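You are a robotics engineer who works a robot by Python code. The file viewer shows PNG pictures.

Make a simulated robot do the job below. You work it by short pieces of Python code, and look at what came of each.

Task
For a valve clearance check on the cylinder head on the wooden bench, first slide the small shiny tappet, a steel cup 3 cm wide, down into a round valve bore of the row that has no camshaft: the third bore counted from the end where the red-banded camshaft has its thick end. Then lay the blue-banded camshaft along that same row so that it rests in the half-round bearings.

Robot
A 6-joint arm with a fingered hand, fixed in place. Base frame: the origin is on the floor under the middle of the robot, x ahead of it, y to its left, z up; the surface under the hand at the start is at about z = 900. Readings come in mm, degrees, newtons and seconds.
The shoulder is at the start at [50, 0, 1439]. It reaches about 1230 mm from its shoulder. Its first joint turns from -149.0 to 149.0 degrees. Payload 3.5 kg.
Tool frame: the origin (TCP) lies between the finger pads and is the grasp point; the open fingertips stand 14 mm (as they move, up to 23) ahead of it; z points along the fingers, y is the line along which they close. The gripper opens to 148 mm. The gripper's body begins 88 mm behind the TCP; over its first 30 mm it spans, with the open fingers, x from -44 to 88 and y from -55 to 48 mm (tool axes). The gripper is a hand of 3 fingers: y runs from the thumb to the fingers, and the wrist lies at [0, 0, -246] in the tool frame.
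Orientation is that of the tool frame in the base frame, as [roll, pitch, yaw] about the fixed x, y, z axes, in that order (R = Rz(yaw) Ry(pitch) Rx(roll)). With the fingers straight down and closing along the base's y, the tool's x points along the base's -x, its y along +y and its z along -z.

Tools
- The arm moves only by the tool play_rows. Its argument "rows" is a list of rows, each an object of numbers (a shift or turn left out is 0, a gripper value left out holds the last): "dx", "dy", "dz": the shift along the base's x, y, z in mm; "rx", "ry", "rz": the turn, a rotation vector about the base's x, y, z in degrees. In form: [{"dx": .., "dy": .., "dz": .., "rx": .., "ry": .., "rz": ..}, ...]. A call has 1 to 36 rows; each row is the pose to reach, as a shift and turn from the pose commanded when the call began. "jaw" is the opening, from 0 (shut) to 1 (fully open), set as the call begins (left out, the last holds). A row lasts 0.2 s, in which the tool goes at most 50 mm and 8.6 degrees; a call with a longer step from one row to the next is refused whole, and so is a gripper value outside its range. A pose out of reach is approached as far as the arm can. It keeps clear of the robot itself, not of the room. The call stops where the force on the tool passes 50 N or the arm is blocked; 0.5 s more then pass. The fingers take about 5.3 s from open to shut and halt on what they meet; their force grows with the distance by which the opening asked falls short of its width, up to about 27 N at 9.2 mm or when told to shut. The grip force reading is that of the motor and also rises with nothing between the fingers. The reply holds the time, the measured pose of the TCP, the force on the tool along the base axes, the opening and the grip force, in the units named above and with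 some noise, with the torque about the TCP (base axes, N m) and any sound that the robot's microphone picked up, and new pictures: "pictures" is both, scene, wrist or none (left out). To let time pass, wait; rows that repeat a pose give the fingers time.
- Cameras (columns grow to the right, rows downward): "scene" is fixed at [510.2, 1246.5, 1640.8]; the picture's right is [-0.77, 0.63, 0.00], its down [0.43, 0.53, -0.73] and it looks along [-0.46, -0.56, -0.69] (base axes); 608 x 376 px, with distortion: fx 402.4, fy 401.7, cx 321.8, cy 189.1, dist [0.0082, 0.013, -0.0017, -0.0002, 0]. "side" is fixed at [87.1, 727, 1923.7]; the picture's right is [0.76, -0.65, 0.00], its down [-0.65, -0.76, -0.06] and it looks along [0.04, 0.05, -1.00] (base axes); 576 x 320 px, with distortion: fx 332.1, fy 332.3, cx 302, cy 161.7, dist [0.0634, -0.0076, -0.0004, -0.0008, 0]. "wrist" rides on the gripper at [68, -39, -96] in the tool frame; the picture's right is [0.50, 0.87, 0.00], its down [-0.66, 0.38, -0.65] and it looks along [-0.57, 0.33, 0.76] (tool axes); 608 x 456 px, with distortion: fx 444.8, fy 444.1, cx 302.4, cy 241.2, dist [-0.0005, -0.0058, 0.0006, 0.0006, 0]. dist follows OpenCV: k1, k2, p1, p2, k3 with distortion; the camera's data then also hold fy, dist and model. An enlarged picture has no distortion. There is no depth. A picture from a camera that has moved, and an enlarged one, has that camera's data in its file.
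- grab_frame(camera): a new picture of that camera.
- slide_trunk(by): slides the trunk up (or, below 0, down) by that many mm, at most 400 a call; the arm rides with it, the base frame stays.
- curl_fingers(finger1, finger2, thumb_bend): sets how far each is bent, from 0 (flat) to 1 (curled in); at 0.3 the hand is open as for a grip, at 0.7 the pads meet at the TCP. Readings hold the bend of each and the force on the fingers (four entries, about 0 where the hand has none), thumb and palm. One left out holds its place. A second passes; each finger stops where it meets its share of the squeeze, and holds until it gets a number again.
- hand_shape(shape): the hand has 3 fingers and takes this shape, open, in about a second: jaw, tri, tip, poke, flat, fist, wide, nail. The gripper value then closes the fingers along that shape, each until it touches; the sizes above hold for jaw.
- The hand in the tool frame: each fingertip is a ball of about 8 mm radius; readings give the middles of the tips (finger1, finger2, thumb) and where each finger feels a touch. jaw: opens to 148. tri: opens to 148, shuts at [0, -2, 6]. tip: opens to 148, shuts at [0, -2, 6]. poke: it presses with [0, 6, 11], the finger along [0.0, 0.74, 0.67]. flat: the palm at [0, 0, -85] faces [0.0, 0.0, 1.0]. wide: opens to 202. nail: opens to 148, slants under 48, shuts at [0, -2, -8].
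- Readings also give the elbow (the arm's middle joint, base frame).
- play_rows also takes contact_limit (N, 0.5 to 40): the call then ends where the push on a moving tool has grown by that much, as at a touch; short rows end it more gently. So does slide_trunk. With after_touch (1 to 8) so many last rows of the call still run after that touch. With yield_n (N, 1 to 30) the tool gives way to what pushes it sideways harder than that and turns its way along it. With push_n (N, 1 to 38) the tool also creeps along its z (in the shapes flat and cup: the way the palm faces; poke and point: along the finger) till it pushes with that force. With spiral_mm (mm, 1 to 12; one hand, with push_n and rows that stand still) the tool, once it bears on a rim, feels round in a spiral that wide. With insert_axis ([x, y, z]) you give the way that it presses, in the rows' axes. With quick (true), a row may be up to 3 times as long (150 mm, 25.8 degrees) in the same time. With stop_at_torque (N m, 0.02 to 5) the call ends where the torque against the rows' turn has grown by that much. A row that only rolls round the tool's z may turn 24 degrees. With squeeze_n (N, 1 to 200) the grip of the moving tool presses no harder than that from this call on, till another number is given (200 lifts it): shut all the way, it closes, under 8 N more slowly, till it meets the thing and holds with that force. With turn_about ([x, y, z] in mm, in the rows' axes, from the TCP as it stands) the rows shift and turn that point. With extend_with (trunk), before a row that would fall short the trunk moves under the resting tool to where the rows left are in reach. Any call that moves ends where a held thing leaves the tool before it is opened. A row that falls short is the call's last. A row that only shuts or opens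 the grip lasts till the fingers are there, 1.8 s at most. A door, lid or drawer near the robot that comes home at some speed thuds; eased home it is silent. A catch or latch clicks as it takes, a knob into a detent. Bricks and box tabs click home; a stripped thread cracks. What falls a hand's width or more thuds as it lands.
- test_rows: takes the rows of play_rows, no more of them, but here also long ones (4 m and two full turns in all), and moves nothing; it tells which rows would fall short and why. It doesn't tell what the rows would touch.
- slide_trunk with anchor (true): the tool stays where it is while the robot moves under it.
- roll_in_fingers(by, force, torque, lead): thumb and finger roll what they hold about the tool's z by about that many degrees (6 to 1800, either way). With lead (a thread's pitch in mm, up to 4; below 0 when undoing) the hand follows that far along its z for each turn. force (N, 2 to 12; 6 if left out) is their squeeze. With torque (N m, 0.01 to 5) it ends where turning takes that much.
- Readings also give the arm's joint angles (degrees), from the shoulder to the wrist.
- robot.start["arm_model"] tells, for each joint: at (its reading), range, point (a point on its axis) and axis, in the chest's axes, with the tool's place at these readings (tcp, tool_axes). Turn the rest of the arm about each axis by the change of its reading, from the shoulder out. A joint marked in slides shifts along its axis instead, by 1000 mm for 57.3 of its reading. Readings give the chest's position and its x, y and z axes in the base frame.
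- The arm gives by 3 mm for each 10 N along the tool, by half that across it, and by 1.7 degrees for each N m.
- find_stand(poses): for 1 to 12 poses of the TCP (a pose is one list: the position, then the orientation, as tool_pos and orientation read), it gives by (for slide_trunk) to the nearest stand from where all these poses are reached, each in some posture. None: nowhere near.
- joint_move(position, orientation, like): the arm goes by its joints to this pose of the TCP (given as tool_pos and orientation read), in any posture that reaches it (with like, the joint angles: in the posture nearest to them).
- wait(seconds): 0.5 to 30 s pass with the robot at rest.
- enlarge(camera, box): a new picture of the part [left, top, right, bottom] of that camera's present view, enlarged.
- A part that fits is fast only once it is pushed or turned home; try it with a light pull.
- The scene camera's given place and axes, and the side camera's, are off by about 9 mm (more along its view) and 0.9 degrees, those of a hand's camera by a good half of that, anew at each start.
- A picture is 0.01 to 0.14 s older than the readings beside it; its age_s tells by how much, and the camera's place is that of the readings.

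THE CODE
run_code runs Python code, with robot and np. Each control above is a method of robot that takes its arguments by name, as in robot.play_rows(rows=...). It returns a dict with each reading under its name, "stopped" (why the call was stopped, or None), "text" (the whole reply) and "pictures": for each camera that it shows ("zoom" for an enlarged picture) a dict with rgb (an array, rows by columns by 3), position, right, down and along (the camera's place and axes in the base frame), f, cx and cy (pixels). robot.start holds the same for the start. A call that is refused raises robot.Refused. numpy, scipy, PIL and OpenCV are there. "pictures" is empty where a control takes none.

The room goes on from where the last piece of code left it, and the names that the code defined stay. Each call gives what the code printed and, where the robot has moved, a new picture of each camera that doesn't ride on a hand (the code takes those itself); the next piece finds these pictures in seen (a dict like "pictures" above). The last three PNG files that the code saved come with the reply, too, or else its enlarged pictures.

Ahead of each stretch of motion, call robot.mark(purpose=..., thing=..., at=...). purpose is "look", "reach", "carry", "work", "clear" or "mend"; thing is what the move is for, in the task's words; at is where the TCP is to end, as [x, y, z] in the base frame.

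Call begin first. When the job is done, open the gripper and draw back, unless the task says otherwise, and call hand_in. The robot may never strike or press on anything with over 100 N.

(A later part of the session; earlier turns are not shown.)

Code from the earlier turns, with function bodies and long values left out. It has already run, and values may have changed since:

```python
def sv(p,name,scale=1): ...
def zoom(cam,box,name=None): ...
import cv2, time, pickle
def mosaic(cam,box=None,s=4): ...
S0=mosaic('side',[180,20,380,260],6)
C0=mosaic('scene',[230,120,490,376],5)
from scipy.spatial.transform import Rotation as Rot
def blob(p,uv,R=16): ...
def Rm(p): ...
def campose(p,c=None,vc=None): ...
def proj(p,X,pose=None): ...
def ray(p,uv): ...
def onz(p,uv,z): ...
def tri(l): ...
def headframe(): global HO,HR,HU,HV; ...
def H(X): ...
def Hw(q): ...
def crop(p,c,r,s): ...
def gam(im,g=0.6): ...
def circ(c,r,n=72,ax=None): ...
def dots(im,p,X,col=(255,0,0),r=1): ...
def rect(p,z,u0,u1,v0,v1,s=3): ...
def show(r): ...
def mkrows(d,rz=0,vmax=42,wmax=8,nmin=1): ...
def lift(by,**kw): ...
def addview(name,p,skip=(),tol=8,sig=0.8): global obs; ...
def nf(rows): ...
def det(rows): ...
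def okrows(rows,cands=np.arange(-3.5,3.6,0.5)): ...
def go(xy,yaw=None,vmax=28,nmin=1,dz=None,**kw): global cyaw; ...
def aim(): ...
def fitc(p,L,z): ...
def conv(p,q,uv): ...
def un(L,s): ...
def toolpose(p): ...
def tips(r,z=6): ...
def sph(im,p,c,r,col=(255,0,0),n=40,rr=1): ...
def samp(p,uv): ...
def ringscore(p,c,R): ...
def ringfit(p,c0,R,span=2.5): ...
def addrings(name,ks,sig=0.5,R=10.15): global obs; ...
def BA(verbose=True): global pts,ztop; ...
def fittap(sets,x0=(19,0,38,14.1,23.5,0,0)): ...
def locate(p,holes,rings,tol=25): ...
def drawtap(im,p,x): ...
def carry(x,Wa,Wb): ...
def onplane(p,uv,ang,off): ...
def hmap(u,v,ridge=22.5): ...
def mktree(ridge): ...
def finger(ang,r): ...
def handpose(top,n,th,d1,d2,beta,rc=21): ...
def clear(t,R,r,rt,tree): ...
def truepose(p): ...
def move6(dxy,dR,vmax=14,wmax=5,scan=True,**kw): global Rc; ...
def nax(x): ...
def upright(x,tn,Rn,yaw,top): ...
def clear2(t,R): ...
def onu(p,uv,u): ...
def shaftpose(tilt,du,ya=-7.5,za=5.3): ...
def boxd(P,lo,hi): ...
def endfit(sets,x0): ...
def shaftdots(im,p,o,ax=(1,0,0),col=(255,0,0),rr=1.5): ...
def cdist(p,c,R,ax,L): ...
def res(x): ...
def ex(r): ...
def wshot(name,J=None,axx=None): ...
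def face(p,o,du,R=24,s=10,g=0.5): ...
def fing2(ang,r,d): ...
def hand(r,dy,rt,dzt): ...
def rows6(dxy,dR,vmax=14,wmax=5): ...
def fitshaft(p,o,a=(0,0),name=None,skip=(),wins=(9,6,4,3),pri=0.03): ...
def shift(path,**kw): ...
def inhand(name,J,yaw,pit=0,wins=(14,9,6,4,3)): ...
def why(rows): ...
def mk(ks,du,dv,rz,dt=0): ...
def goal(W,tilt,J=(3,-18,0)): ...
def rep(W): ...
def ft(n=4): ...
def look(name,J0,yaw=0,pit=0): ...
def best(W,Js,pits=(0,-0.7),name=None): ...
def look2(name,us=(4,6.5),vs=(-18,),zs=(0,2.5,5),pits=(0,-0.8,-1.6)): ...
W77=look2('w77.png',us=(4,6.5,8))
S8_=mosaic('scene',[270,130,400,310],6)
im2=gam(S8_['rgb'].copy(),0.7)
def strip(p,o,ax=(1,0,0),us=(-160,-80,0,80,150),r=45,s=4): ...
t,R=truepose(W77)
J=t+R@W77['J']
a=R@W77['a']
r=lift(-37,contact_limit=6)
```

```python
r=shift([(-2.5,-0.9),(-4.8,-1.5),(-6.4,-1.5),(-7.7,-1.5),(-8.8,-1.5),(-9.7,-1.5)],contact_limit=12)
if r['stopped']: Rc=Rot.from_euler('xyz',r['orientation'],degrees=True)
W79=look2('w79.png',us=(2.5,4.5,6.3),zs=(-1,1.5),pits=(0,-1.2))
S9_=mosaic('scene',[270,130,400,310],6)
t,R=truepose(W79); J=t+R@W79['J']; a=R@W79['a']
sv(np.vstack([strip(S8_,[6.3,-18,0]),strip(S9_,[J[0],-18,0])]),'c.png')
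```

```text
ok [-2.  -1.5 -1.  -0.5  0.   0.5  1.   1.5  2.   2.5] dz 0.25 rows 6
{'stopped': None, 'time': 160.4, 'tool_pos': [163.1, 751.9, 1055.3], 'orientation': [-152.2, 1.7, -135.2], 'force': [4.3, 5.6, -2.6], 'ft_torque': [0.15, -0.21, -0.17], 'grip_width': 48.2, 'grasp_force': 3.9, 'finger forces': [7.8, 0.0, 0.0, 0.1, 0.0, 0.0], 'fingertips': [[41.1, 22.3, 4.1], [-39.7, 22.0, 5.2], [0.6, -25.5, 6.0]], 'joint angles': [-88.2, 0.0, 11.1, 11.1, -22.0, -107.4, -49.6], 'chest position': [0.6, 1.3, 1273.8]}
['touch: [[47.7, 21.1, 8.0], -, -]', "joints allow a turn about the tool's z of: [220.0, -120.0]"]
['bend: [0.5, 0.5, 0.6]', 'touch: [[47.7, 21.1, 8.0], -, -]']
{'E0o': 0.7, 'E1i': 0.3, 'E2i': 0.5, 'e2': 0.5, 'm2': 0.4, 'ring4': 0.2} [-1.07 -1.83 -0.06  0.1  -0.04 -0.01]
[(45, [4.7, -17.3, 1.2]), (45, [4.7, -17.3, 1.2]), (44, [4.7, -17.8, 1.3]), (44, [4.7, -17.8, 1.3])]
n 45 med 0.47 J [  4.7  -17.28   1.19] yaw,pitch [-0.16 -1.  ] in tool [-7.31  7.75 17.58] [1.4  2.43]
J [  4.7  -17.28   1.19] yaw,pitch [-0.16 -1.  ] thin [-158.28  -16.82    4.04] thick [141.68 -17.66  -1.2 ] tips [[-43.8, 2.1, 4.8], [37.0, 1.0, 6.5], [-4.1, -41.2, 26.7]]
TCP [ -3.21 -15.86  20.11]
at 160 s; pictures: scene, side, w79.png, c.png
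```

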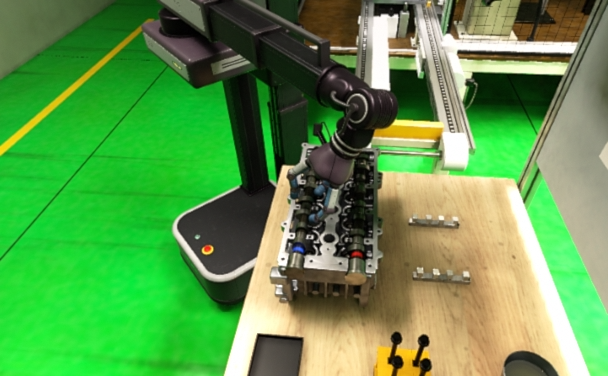

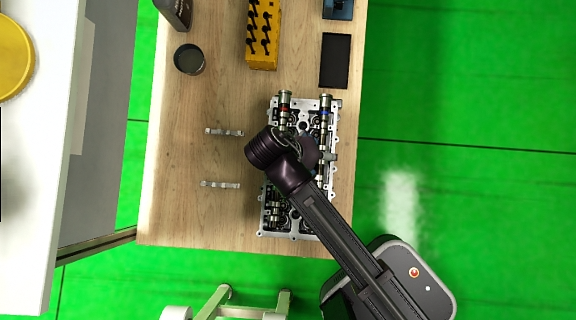

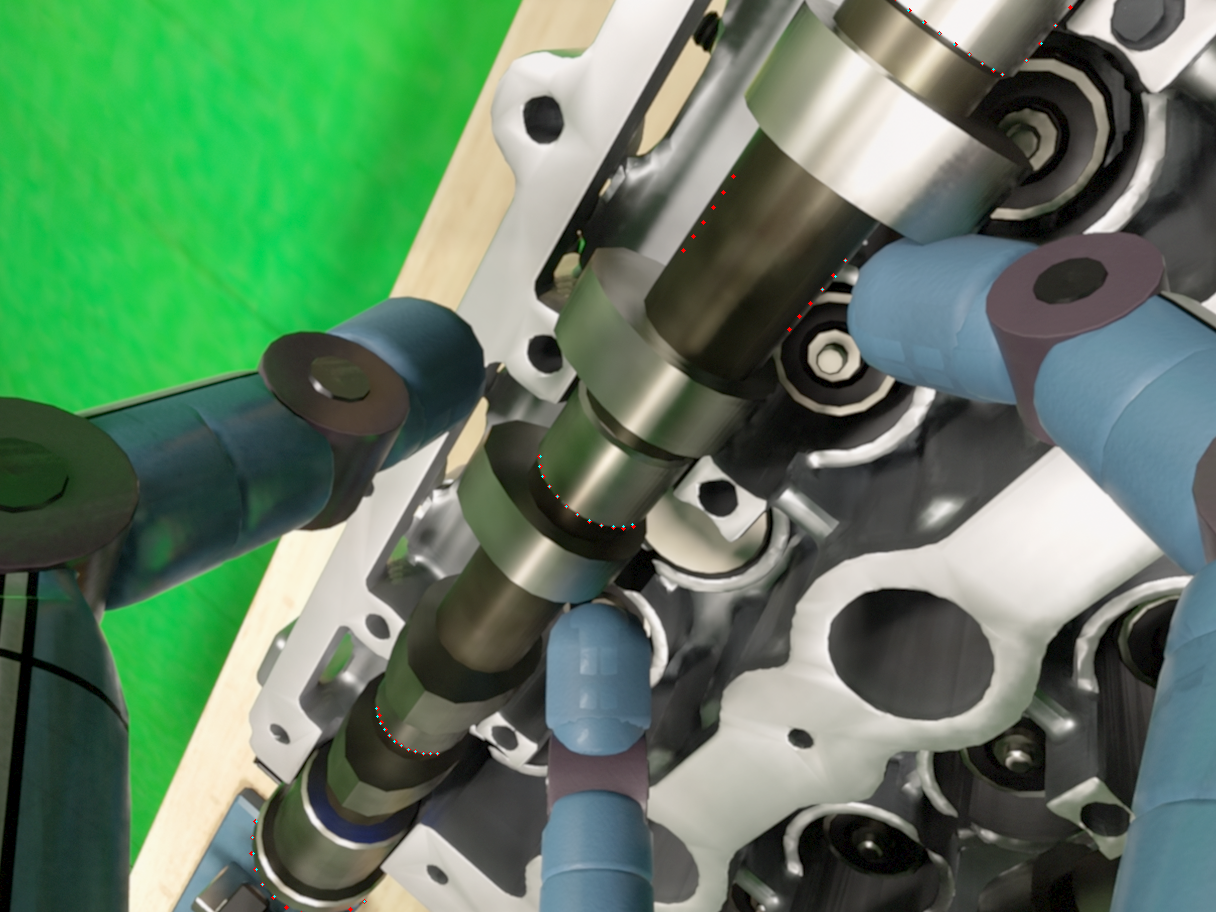

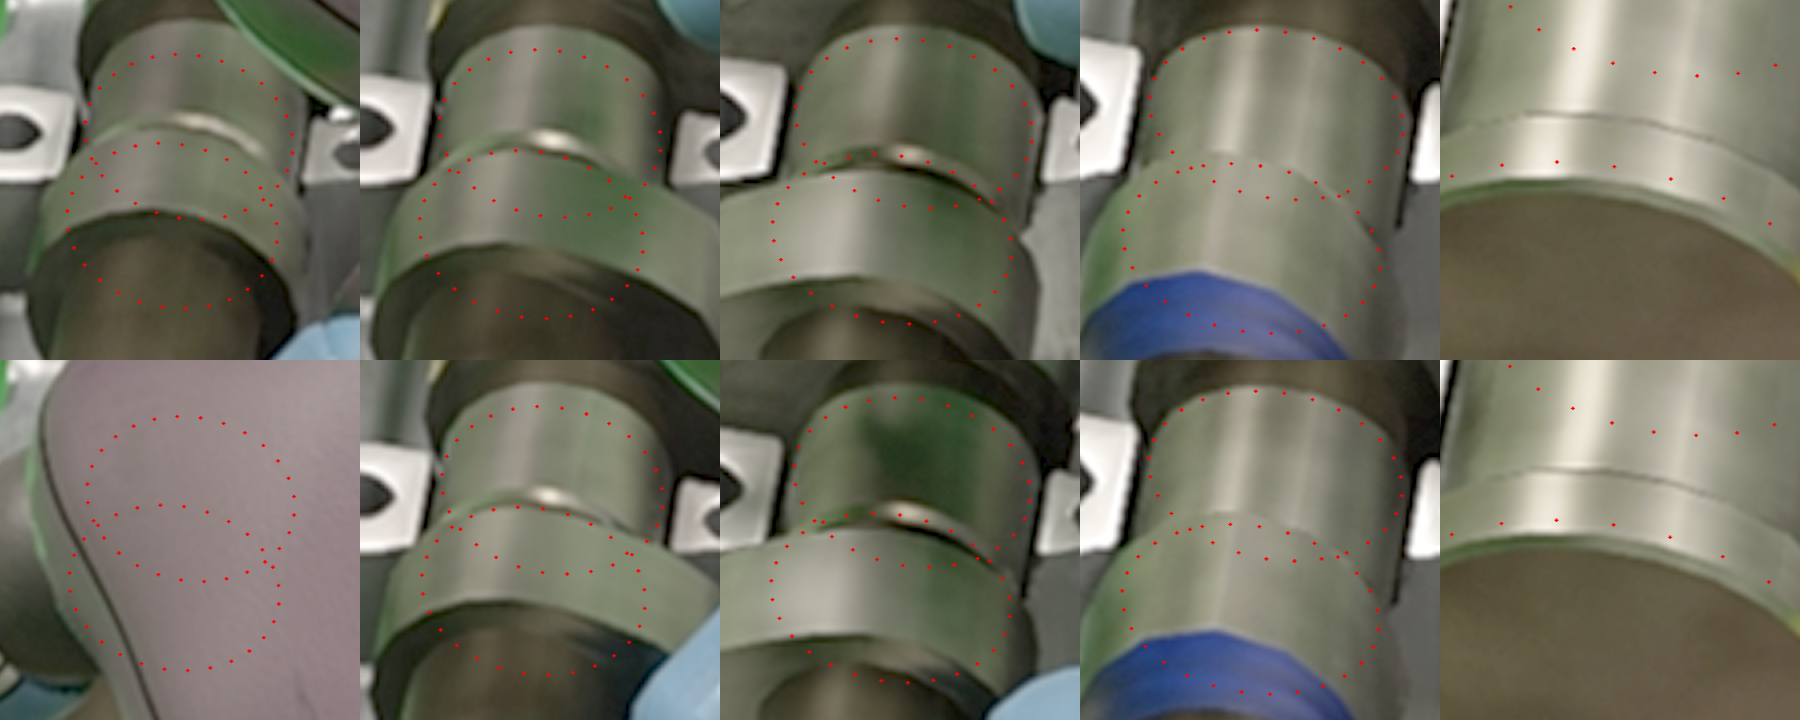

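```python
r=shift([(-0.9,-0.2),(-1.7,-0.4),(-2.5,-0.5)],contact_limit=8)
if r['stopped']: Rc=Rot.from_euler('xyz',r['orientation'],degrees=True)
W80=look2('w80.png',us=(1,2.5,4.5),zs=(-1,1.5),pits=(0,-1.0))
S10=mosaic('scene',[270,130,400,310],6)
t,R=truepose(W80); J=t+R@W80['J']; a=R@W80['a']
sv(np.vstack([strip(S9_,[4.7,-18,0],us=(-200,-80,0,80,150)),strip(S10,[J[0],-18,0],us=(-200,-80,0,80,150))]),'c.png')
```

```text
ok [-3.  -2.5 -2.  -1.5 -1.  -0.5  0.   0.5  1.   1.5  2.   2.5] dz -0.25 rows 3
{'stopped': None, 'time': 161.7, 'tool_pos': [161.1, 749.2, 1055.5], 'orientation': [-152.1, 1.7, -135.3], 'force': [5.4, 7.8, -0.6], 'ft_torque': [0.15, -0.11, -0.22], 'grip_width': 47.4, 'grasp_force': 4.9, 'finger forces': [9.6, 0.2, 0.0, 0.0, 0.0, 0.0], 'fingertips': [[38.9, 22.6, 3.9], [-38.3, 23.1, 6.1], [0.6, -25.5, 6.0]], 'joint angles': [-88.2, 0.0, 11.1, 11.0, -21.9, -107.6, -49.5], 'chest position': [-0.5, -0.5, 1272.6]}
['touch: [[45.7, 22.3, 7.1], -, -]', "joints allow a turn about the tool's z of: [220.0, -120.0]"]
['bend: [0.51, 0.5, 0.6]', 'touch: [[45.7, 22.3, 7.1], -, -]']
{'E0o': 0.7, 'E1i': 0.4, 'E2i': 1.3, 'e2': 5.9, 'm2': 0.5, 'ring4': 0.2} [-1.36 -1.38 -1.01  0.11 -0.01 -0.08]
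[(46, [4.7, -18.0, 1.6]), (46, [4.7, -18.0, 1.6]), (46, [4.7, -18.0, 1.6]), (46, [4.7, -18.0, 1.7])]
n 46 med 0.38 J [  4.65 -17.96   1.67] yaw,pitch [ 0.28 -1.24] in tool [-9.78  6.09 17.29] [1.94 2.19]
J [  4.65 -17.96   1.67] yaw,pitch [ 0.28 -1.24] thin [-158.31  -18.77    5.2 ] thick [141.62 -17.29  -1.29] tips [[-44.0, 3.2, 4.4], [33.3, 2.1, 4.4], [-6.6, -40.5, 26.2]]
TCP [ -5.61 -15.16  19.52]
at 162 s; pictures: scene, side, w80.png, c.png
```

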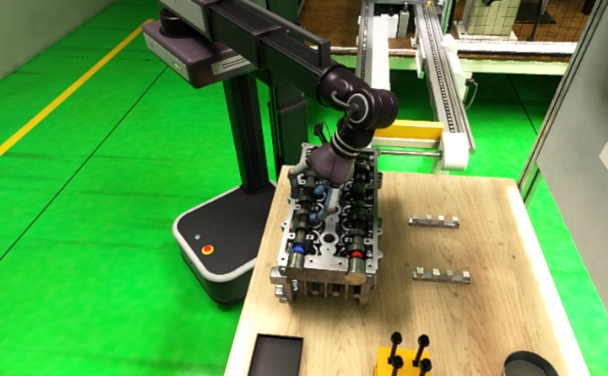

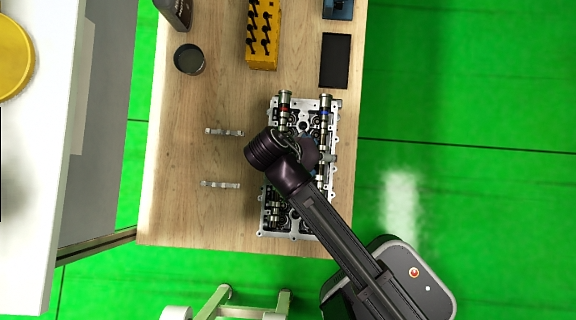

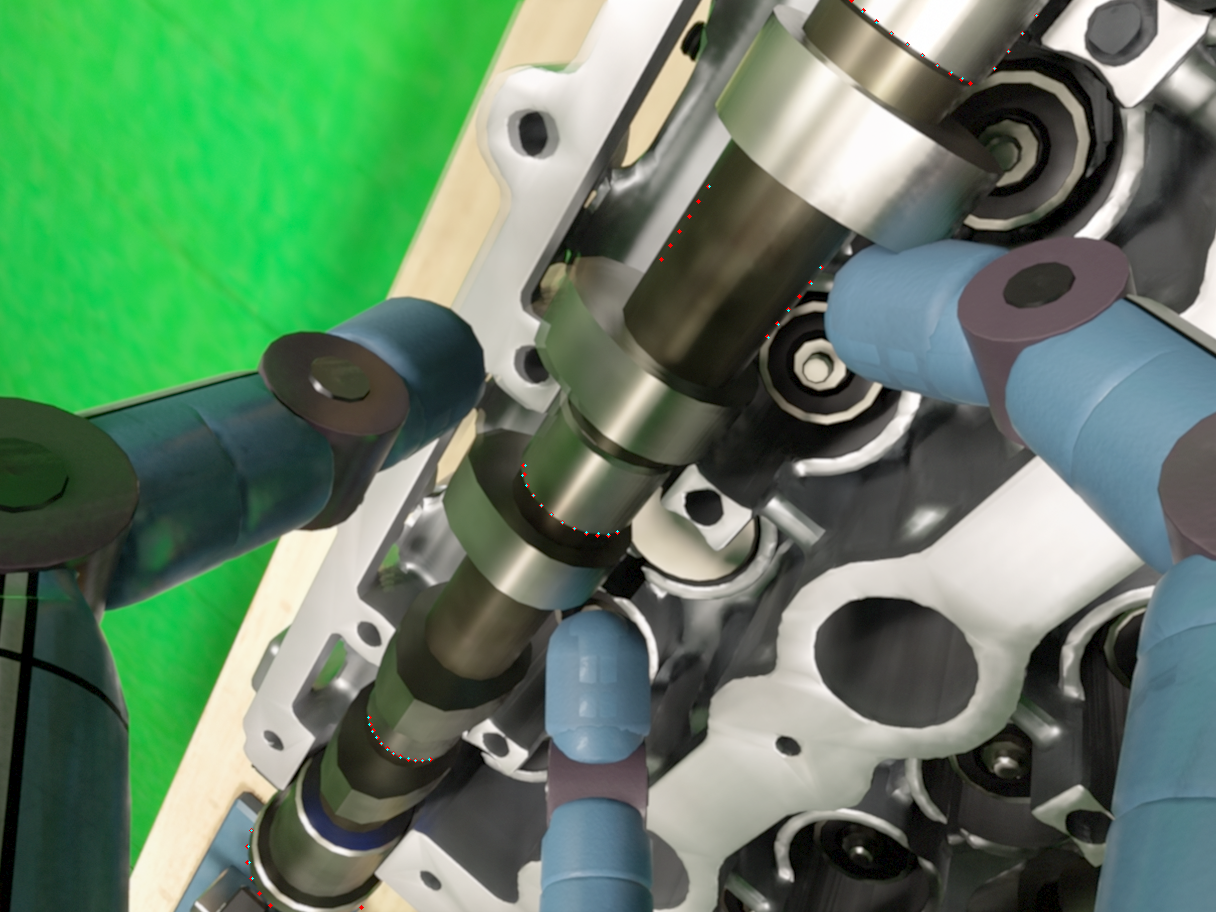

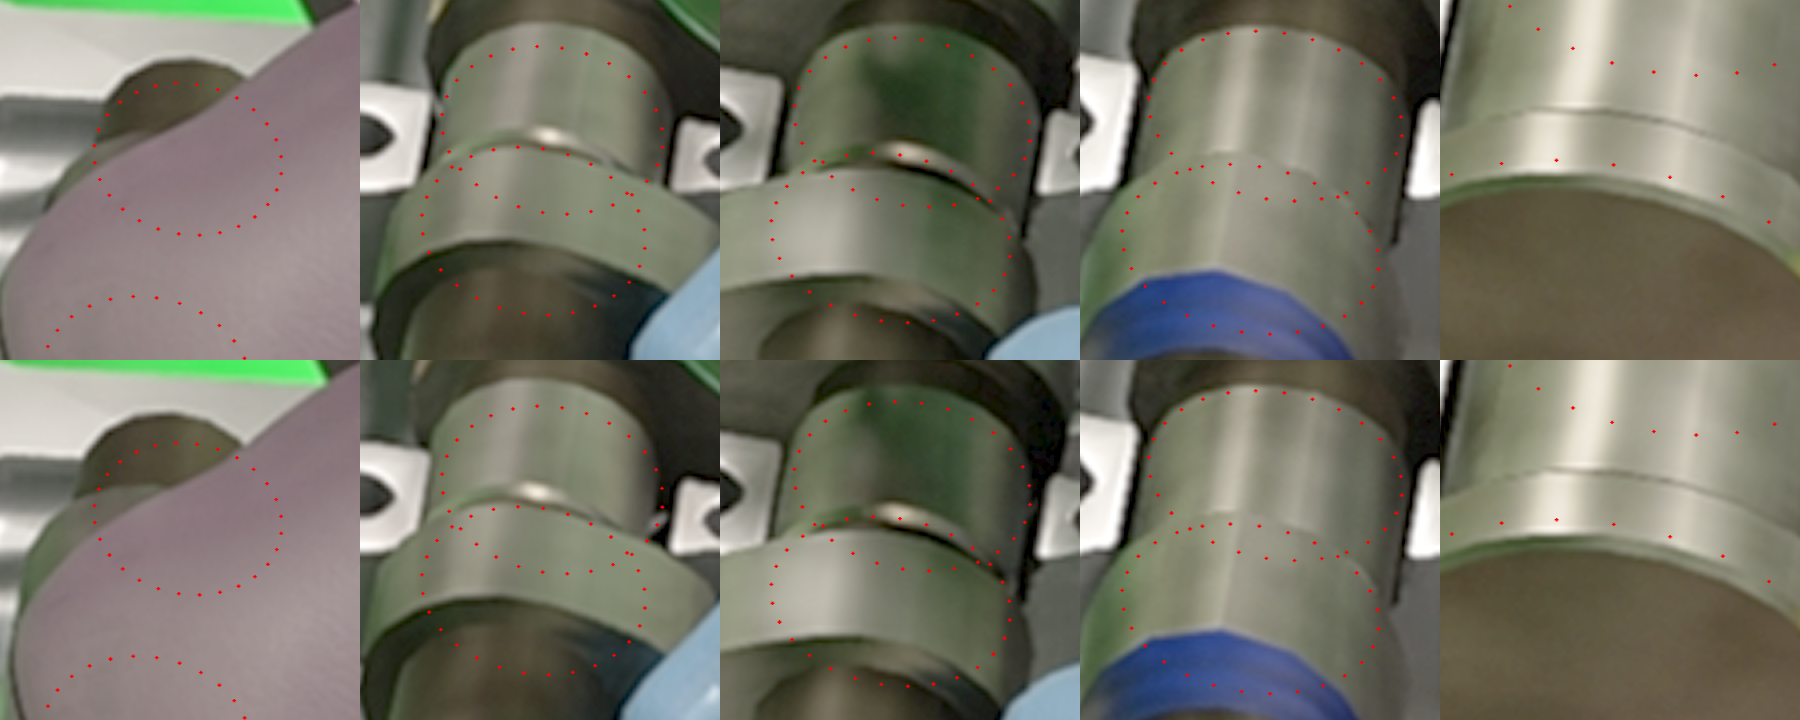

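```python
D5=mosaic('side',[255,75,351,250],6)
im=rect(D5,0,-230,180,-70,130,4); sv(im,'d5.png')
sv(rect(S0,-110,-200,200,215,280,4),'blue.png')
sv(np.hstack([face(W79,np.array([4.7,-17.3,1.2])+np.array([0,-0.003,-0.0175])*d,d) for d in (-67,-25.5,12.4,54.5)]),'faces.png',0.8)
```

```text
at 162 s; pictures: d5.png, blue.png, faces.png
```

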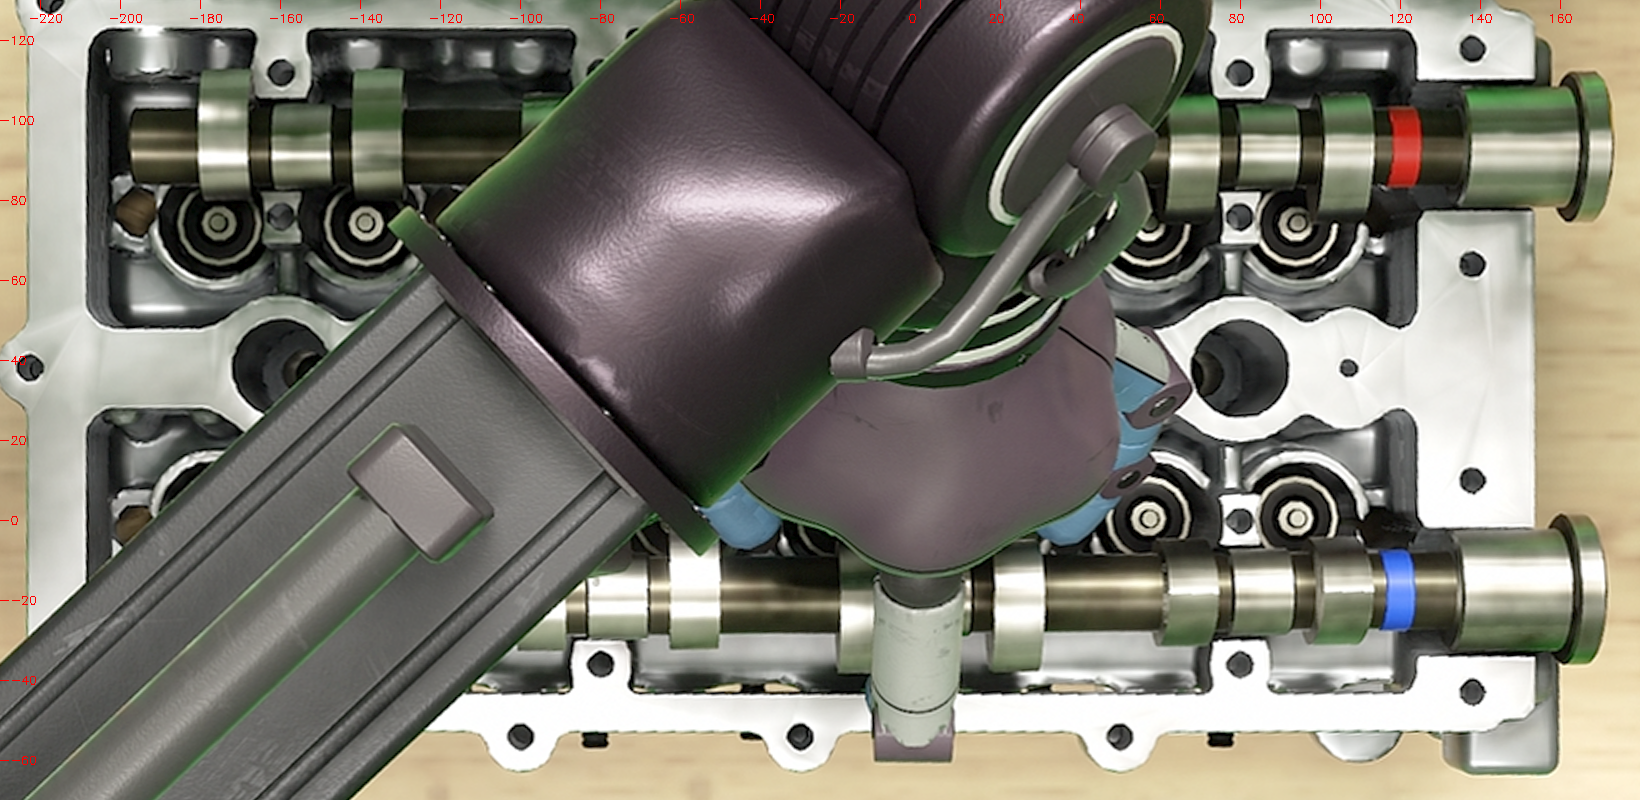

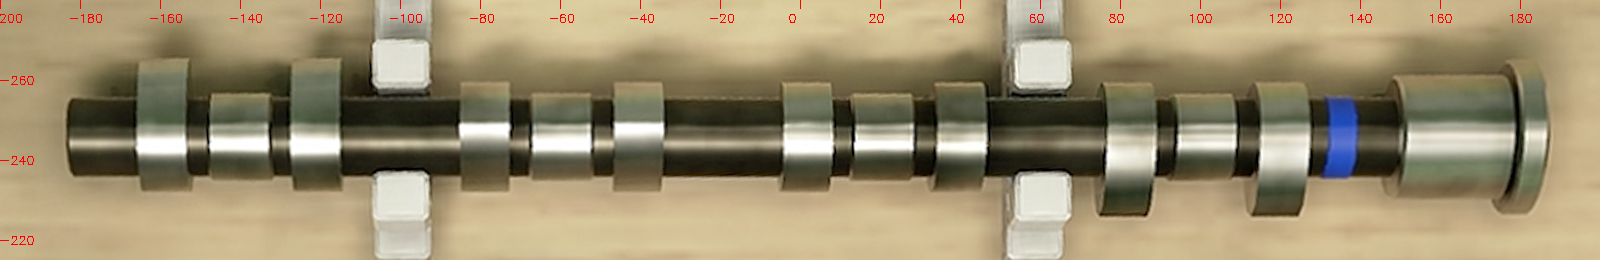

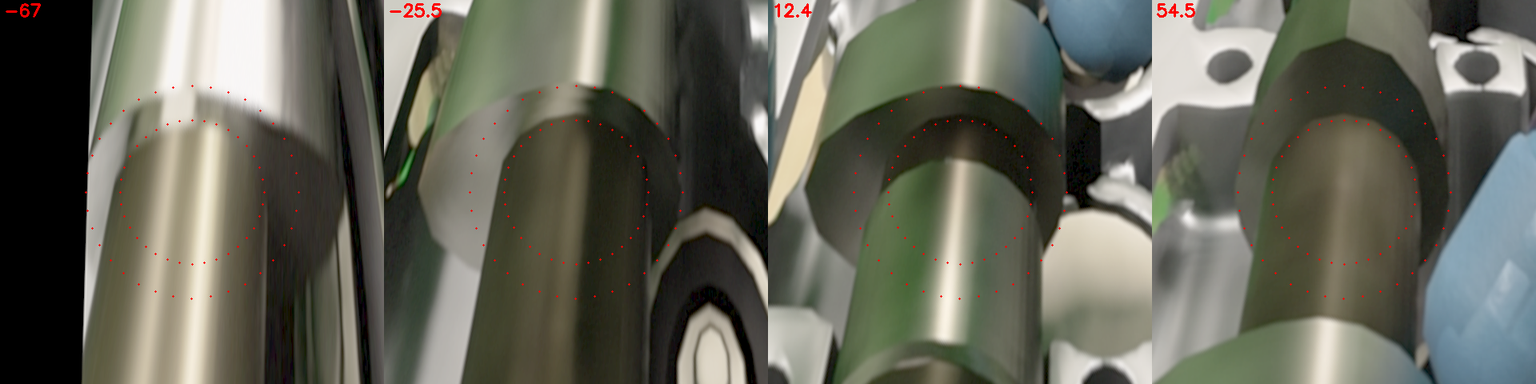

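```python
print(C0['cam'],C0['rgb'].shape,C0['f'])
def vz(p,u,v0=-50,v1=15,z0=-35,z1=10,s=10):
    vv,zz=np.meshgrid(np.arange(v0,v1,1/s),np.arange(z1,z0,-1/s))
    uv=proj(p,Hw(np.stack([np.full_like(vv,u),vv,zz],-1))).astype(np.float32)
    im=gam(cv2.remap(p['rgb'],uv[...,0],uv[...,1],cv2.INTER_CUBIC),0.55)
    for z in range(-30,10,5): cv2.putText(im,'-'+str(z),(0,int((z1-z)*s)+4),0,0.45,(255,0,0),1); cv2.circle(im,(int((-23-v0)*s),int((z1-z)*s)),2,(255,0,0),-1)
    for rr in (12,19.4):
        for an in np.linspace(np.pi,2*np.pi,19): cv2.circle(im,(int((-18+rr*np.cos(an)-v0)*s),int((z1-rr*np.sin(an))*s)),1,(0,255,0),-1)
    return im
sv(np.vstack([np.hstack([vz(C0,6.3),vz(C0,-73.7)]),np.hstack([vz(C0,-153.7),vz(C0,-207.5)])]),'c.png')
for n in ('W5','W6','W7','W8','W9','W10','W36','W40'):
    p=globals()[n]; print(n,H(campose(p)[0]).round(0),proj(p,Hw([-5.8,-23,-18])).round(0),proj(p,Hw([74,-23,-18])).round(0),proj(p,Hw([-74,-23,-18])).round(0))
```

```text
scene (1280, 1300, 3) 2012.0
W5 [290.  45.  21.] [-4828.  1710.] [-3570.  1630.] [-5791.  1772.]
W6 [291.  45. -10.] [-6533.  2524.] [-5014.  2491.] [-7649.  2548.]
W7 [291.  45. -10.] [-6733.  2324.] [-5214.  2291.] [-7849.  2348.]
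W8 [291.  45. -10.] [-6721.  2321.] [-5204.  2288.] [-7837.  2345.]
W9 [291.  45. 137.] [-2395.   305.] [-1688.   226.] [-2965.   368.]
W10 [ 27.  80. 138.] [756. 577.] [1334.  519.] [288. 623.]
W36 [ 51.  67. 108.] [851. 786.] [1562.  748.] [390. 810.]
W40 [-56. 202. 139.] [-6097. -3539.] [-3160.  -621.] [-44279. -41479.]
at 162 s; pictures: c.png
```

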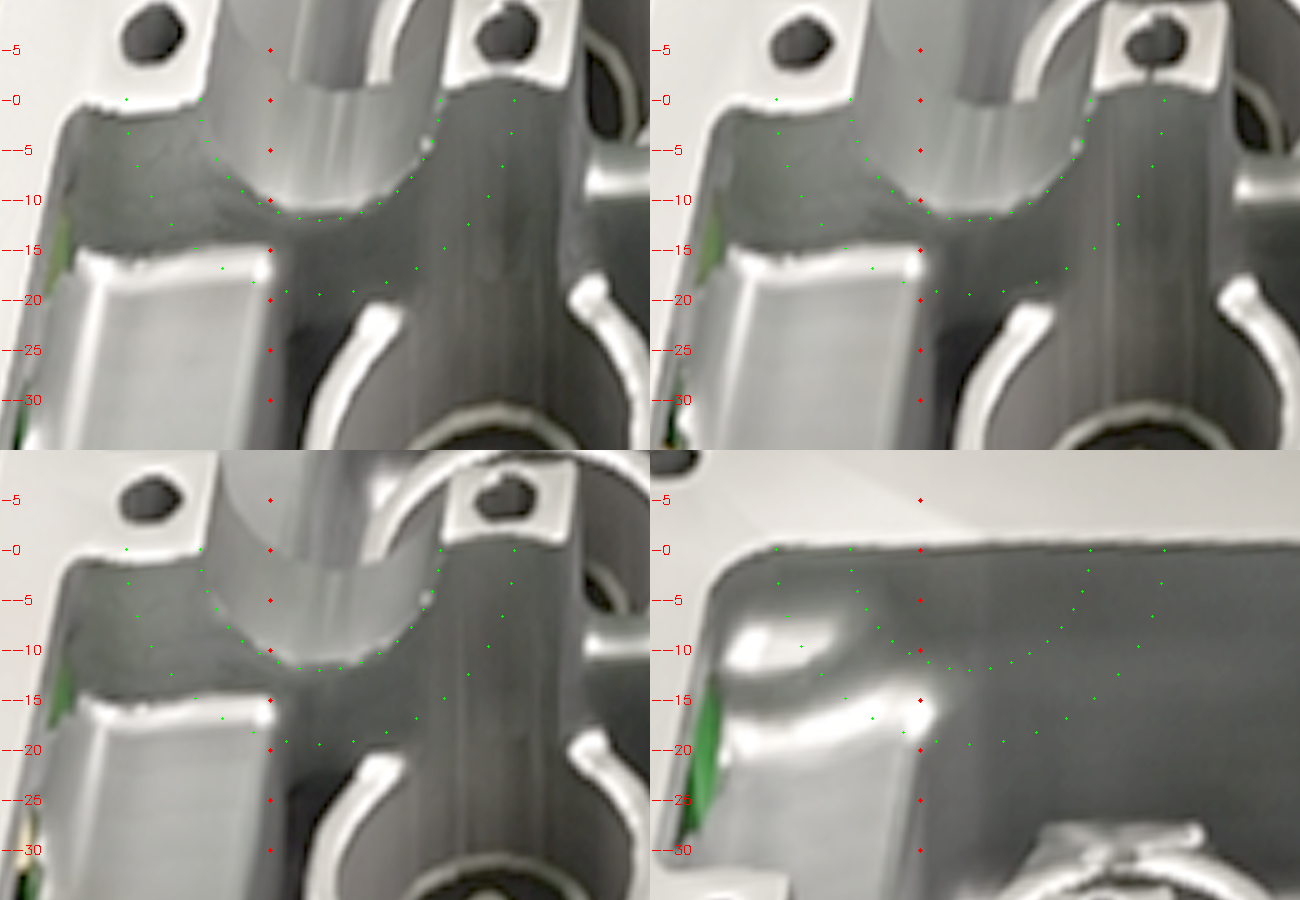

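```python
robot.mark(purpose='reach',thing='blue-banded camshaft',at=[float(x) for x in Hw([141.5,-14,39])])
r=shift([(4,0.8),(8,2)])
r=lift(19); ex(r)
W81=look2('w81.png',us=(4.7,),zs=(1.5,),pits=(-1.0,))
t,R=truepose(W81); f1=t+R@np.array(r['fingertips'][0]); print('f1',f1)
```

```text
ok [-3.  -2.5 -2.  -1.5 -1.  -0.5  0.   0.5  1.   1.5  2.   2.5] dz -0.25 rows 2
{'stopped': None, 'time': 163.4, 'tool_pos': [163.0, 754.5, 1054.9], 'orientation': [-151.9, 1.4, -135.1], 'force': [0.2, 1.1, 0.4], 'ft_torque': [0.0, -0.04, 0.0], 'grip_width': 55.1, 'grasp_force': 0.2, 'finger forces': [0.4, 0.1, 0.0, 0.0, 0.0, 0.1], 'fingertips': [[46.8, 27.8, 5.6], [-38.3, 23.1, 6.1], [0.6, -25.5, 6.0]], 'joint angles': [-88.0, 0.0, 11.3, 11.2, -22.0, -107.7, -50.0], 'chest position': [-0.7, 0.5, 1273.6]}
['touch: [[49.9, 22.5, 10.0], -, -]', "joints allow a turn about the tool's z of: [220.0, -120.0]"]
['bend: [0.46, 0.5, 0.6]', 'touch: [[49.9, 22.5, 10.0], -, -]']
{'stopped': None, 'time': 164.3, 'tool_pos': [162.8, 754.2, 1074.4], 'orientation': [-152.0, 1.3, -135.0], 'force': [0.1, -0.1, -0.1], 'ft_torque': [-0.04, 0.02, -0.02], 'grip_width': 48.4, 'grasp_force': 0.1, 'finger forces': [0.0, 0.0, 0.0, 0.0, 0.0, 0.0], 'fingertips': [[36.9, 25.4, 7.0], [-38.3, 23.1, 6.1], [0.6, -25.5, 6.0]], 'joint angles': [-88.0, 0.0, 11.3, 11.2, -21.9, -107.8, -50.1], 'chest position': [-0.6, 1.3, 1292.3]}
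['bend: [0.5, 0.5, 0.6]']
{'E0o': 0.9, 'E1i': 3.1, 'E2i': 0.8, 'e2': 1.4, 'm2': 1.0, 'ring4': 0.9} [-1.56 -2.12  0.25  0.07 -0.09 -0.08]
[(46, [4.8, -17.5, 1.1])]
n 46 med 0.63 J [  4.79 -17.52   1.08] yaw,pitch [-0.16 -1.14] in tool [-5.08 15.16 34.91] [0.98 2.26]
J [  4.79 -17.52   1.08] yaw,pitch [-0.16 -1.14] thin [-158.18  -17.07    4.33] thick [141.76 -17.89  -1.65] tips [[-37.6, 4.6, 19.9], [37.5, 3.1, 23.5], [-1.9, -39.7, 45.6]]
TCP [ -1.16 -14.42  38.89]
f1 [-37.65   4.64  19.9 ]
at 164 s; pictures: scene, side, w81.png
```

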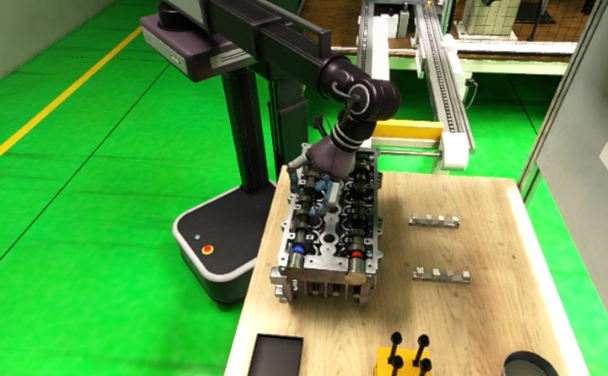

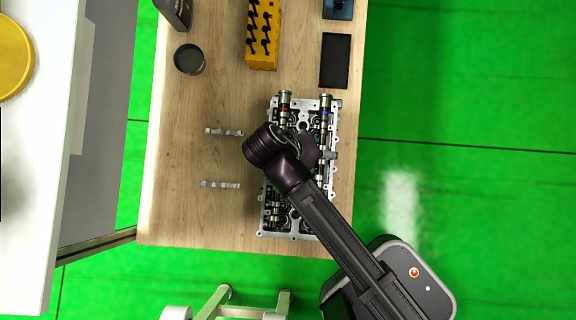

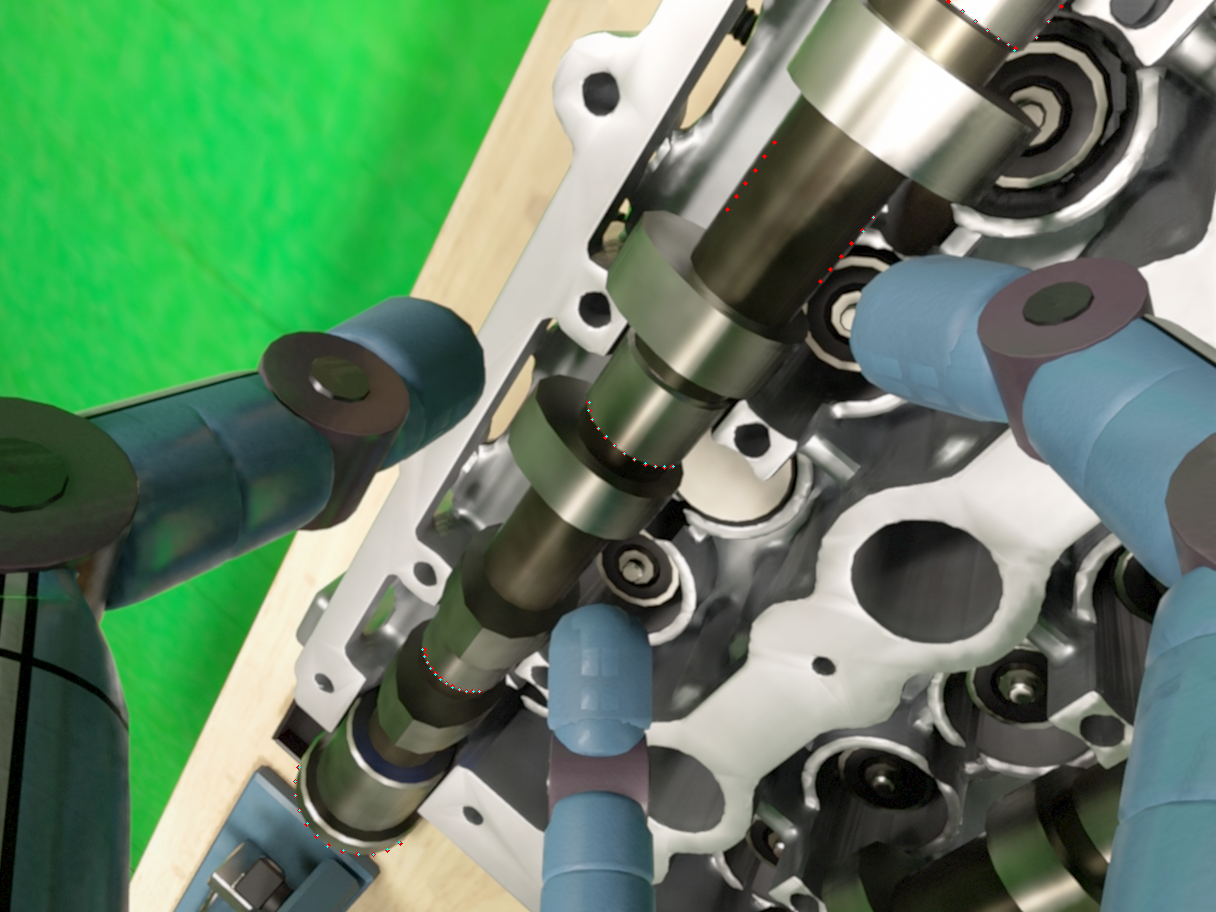

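```python
path=[(5,0),(17,0),(35,0),(57,0),(80,0),(102,0),(120,0),(132,-0.5),(138.5,-2),(140.5,-4.3),(140.7,-6)]
r=shift(path)
def ang(p,o,du):
    return face(p,o,du)
W82=mosaic('wrist',None,2); locate(W82,['E0o','E0i','E1i','E1o','m1'],[1]); t,R=truepose(W82)
print('tips',[(t+R@np.array(q)).round(1).tolist() for q in r['fingertips']])
im=gam(W82['rgb'].copy()); shaftdots(im,W82,[4.8,-17.5,1.1],[1,-0.003,-0.02]); sv(im,'w82.png')
S11=mosaic('scene',[270,130,400,310],6); sv(gam(S11['rgb'],0.7),'s5.png',1.2)
sv(strip(S11,[4.8,-18,0],us=(-200,-160,-80,0,100)),'c.png')
```

```text
ok [-1.5 -1.  -0.5  0.   0.5  1.   1.5  2. ] dz 0.25 rows 11
{'stopped': None, 'time': 167.0, 'tool_pos': [267.8, 849.9, 1074.6], 'orientation': [-152.0, 1.3, -134.8], 'force': [0.1, 0.1, 0.3], 'ft_torque': [-0.01, 0.03, -0.01], 'grip_width': 48.4, 'grasp_force': 0.0, 'finger forces': [0.0, 0.1, 0.0, 0.0, 0.0, 0.0], 'fingertips': [[36.9, 25.4, 7.0], [-38.3, 23.1, 6.1], [0.6, -25.5, 6.0]], 'joint angles': [-81.9, 0.0, 14.3, 14.2, -23.6, -105.3, -56.1], 'chest position': [0.0, -0.4, 1292.2]}
["joints allow a turn about the tool's z of: [220.0, -110.0]"]
['bend: [0.5, 0.5, 0.6]']
{'E0o': 0.7, 'E0i': 1.6, 'E1i': 3.0, 'ring1': 0.9} [-1.07 -1.36 -0.28  0.14  0.02 -0.02]
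tips [[102.8, -1.4, 21.4], [178.0, -2.9, 24.7], [138.7, -45.8, 46.8]]
at 167 s; pictures: scene, side, w82.png, s5.png, c.png
```

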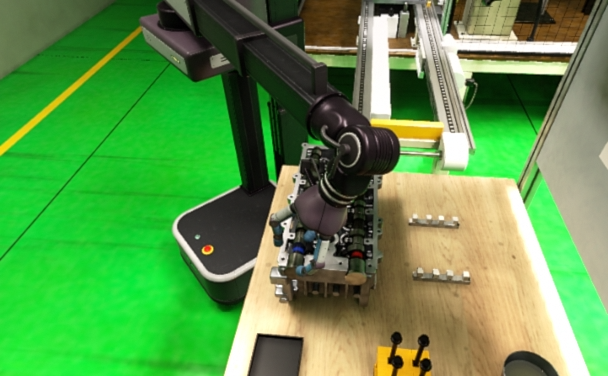

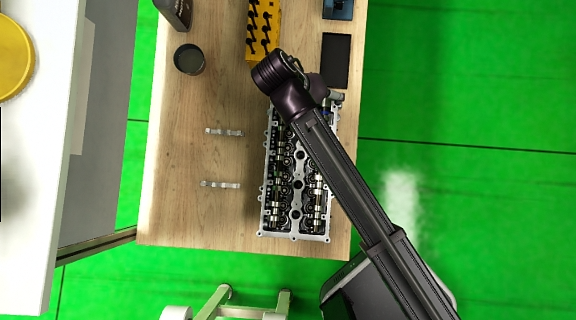

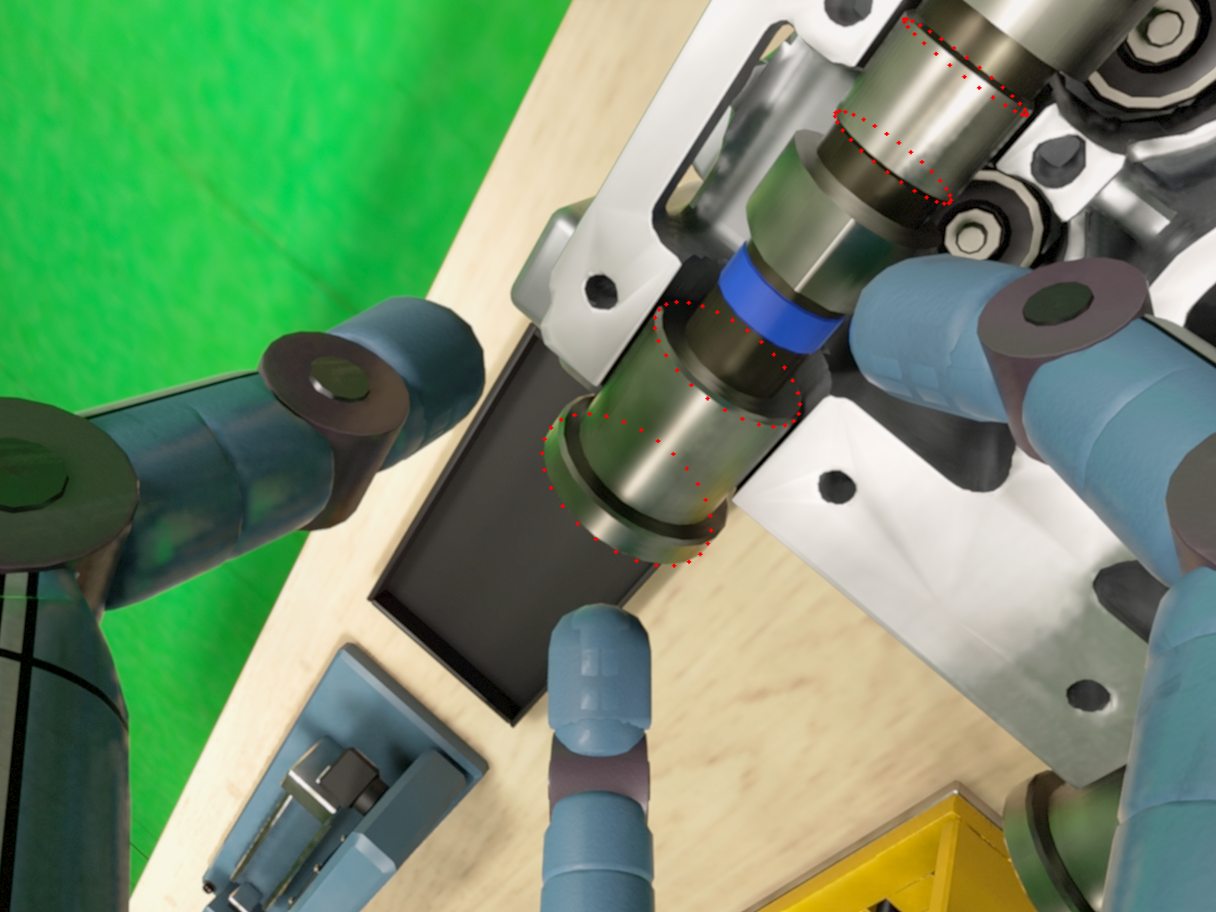

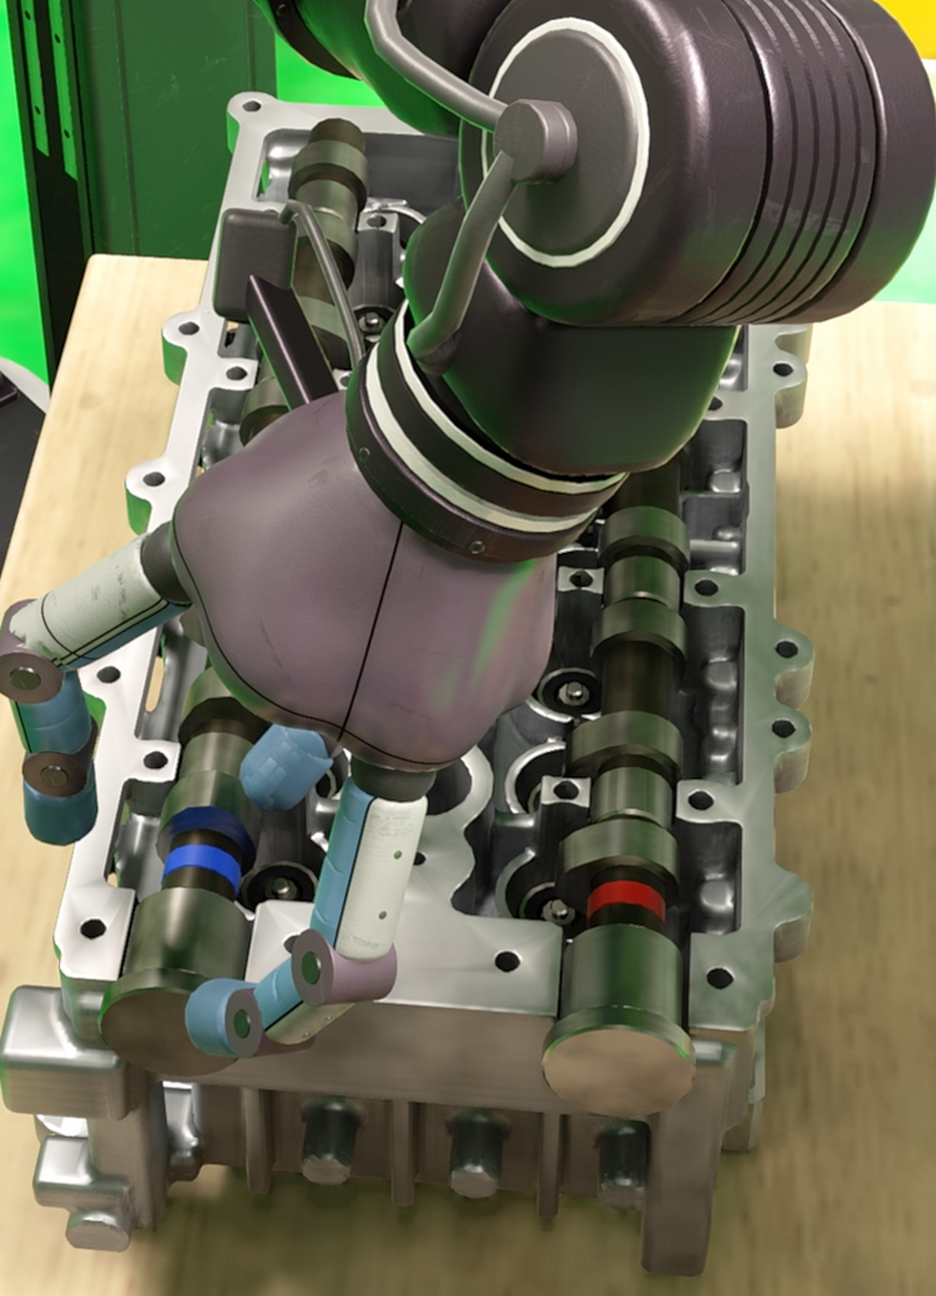

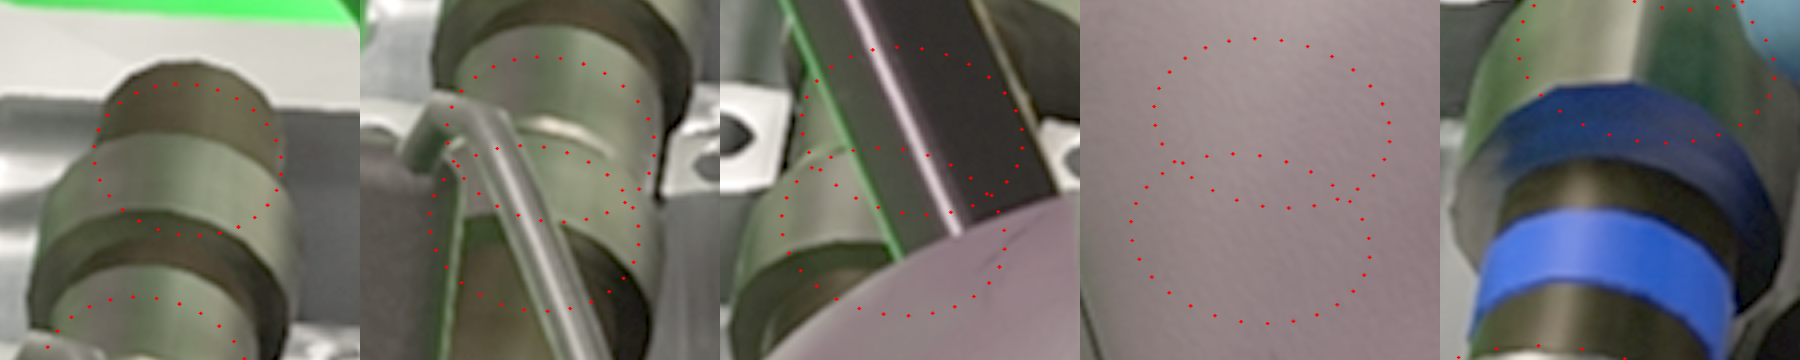

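```python
robot.mark(purpose='work',thing='blue-banded camshaft',at=[float(x) for x in Hw(t+np.array([0,-17,0]))])
r=shift([(0,-2.5),(0,-5.5),(0,-8.5),(0,-11.5),(0,-14),(0,-15.5)],contact_limit=14)
if r['stopped']: Rc=Rot.from_euler('xyz',r['orientation'],degrees=True)
W83=mosaic('wrist',None,2); locate(W83,['E0o','E0i','E1i','E1o','m1'],[1]); t,R=truepose(W83)
print('tips',[(t+R@np.array(q)).round(1).tolist() for q in r['fingertips']])
im=gam(W83['rgb'].copy()); shaftdots(im,W83,[4.8,-18,-0.5]); sv(im,'w83.png')
S12=mosaic('scene',[270,130,400,310],6)
sv(np.vstack([strip(S11,[4.8,-18,0],us=(-200,-160,-80,100,150)),strip(S12,[4.8,-18,0],us=(-200,-160,-80,100,150))]),'c.png')
sv(np.hstack([face(W82,[4.8,-18,-0.5],92.6),face(W83,[4.8,-18,-0.5],92.6),face(S11,[4.8,-18,-0.5],105.3),face(S12,[4.8,-18,-0.5],105.3)]),'faces.png',0.8)
```

```text
ok [-2.5 -2.  -1.5 -1.  -0.5  0.   0.5  1.   1.5  2. ] dz -0.25 rows 6
{'stopped': "stopped in row 6: the force on the tool changed by as much as was asked; the commanded pose now lies on the row's line, as far along as the tool got", 'time': 168.8, 'tool_pos': [272.4, 844.1, 1074.4], 'orientation': [-152.9, 0.3, -135.5], 'force': [-4.4, 3.2, 8.4], 'ft_torque': [-0.05, 0.41, -0.25], 'grip_width': 50.0, 'grasp_force': 5.0, 'finger forces': [9.9, 0.0, 0.0, 0.1, 0.0, 0.1], 'fingertips': [[36.7, 26.5, 4.4], [-38.3, 23.1, 6.1], [0.6, -25.5, 6.0]], 'joint angles': [-81.2, 0.0, 14.2, 14.1, -22.4, -105.6, -56.4], 'chest position': [-0.9, 0.3, 1292.0]}
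['touch: [[39.3, 24.5, 14.2], -, -]', "joints allow a turn about the tool's z of: [220.0, -110.0]", "stopped in row 6: the force on the tool changed by as much as was asked; the commanded pose now lies on the row's line, as far along as the tool got"]
['bend: [0.5, 0.5, 0.6]', 'touch: [[39.3, 24.5, 14.2], -, -]']
Traceback (most recent call last):
  File "code141", line 4, in <module>
    W83=mosaic('wrist',None,2); locate(W83,['E0o','E0i','E1i','E1o','m1'],[1]); t,R=truepose(W83)
                                ~~~~~~^^^^^^^^^^^^^^^^^^^^^^^^^^^^^^^^^^^^^^^^
  File "code32", line 16, in locate
    s=least_squares(lambda v:np.concatenate([((proj(p,X,campose(p,None,v))-U)/sg).ravel(),v/VS]),p['vc'],loss='soft_l1',f_scale=2)
  File "code32", line 16, in <lambda>
    s=least_squares(lambda v:np.concatenate([((proj(p,X,campose(p,None,v))-U)/sg).ravel(),v/VS]),p['vc'],loss='soft_l1',f_scale=2)
                                               ~~~~^^^^^^^^^^^^^^^^^^^^^^^
  File "code4", line 55, in proj
    q=(np.asarray(X,float)-t)@R
       ~~~~~~~~~~~~~~~~~~~^~
ValueError: operands could not be broadcast together with shapes (0,) (3,)
at 169 s; pictures: scene, side, 2012_zoom.png, 2013_zoom.png, 2014_zoom.png
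```

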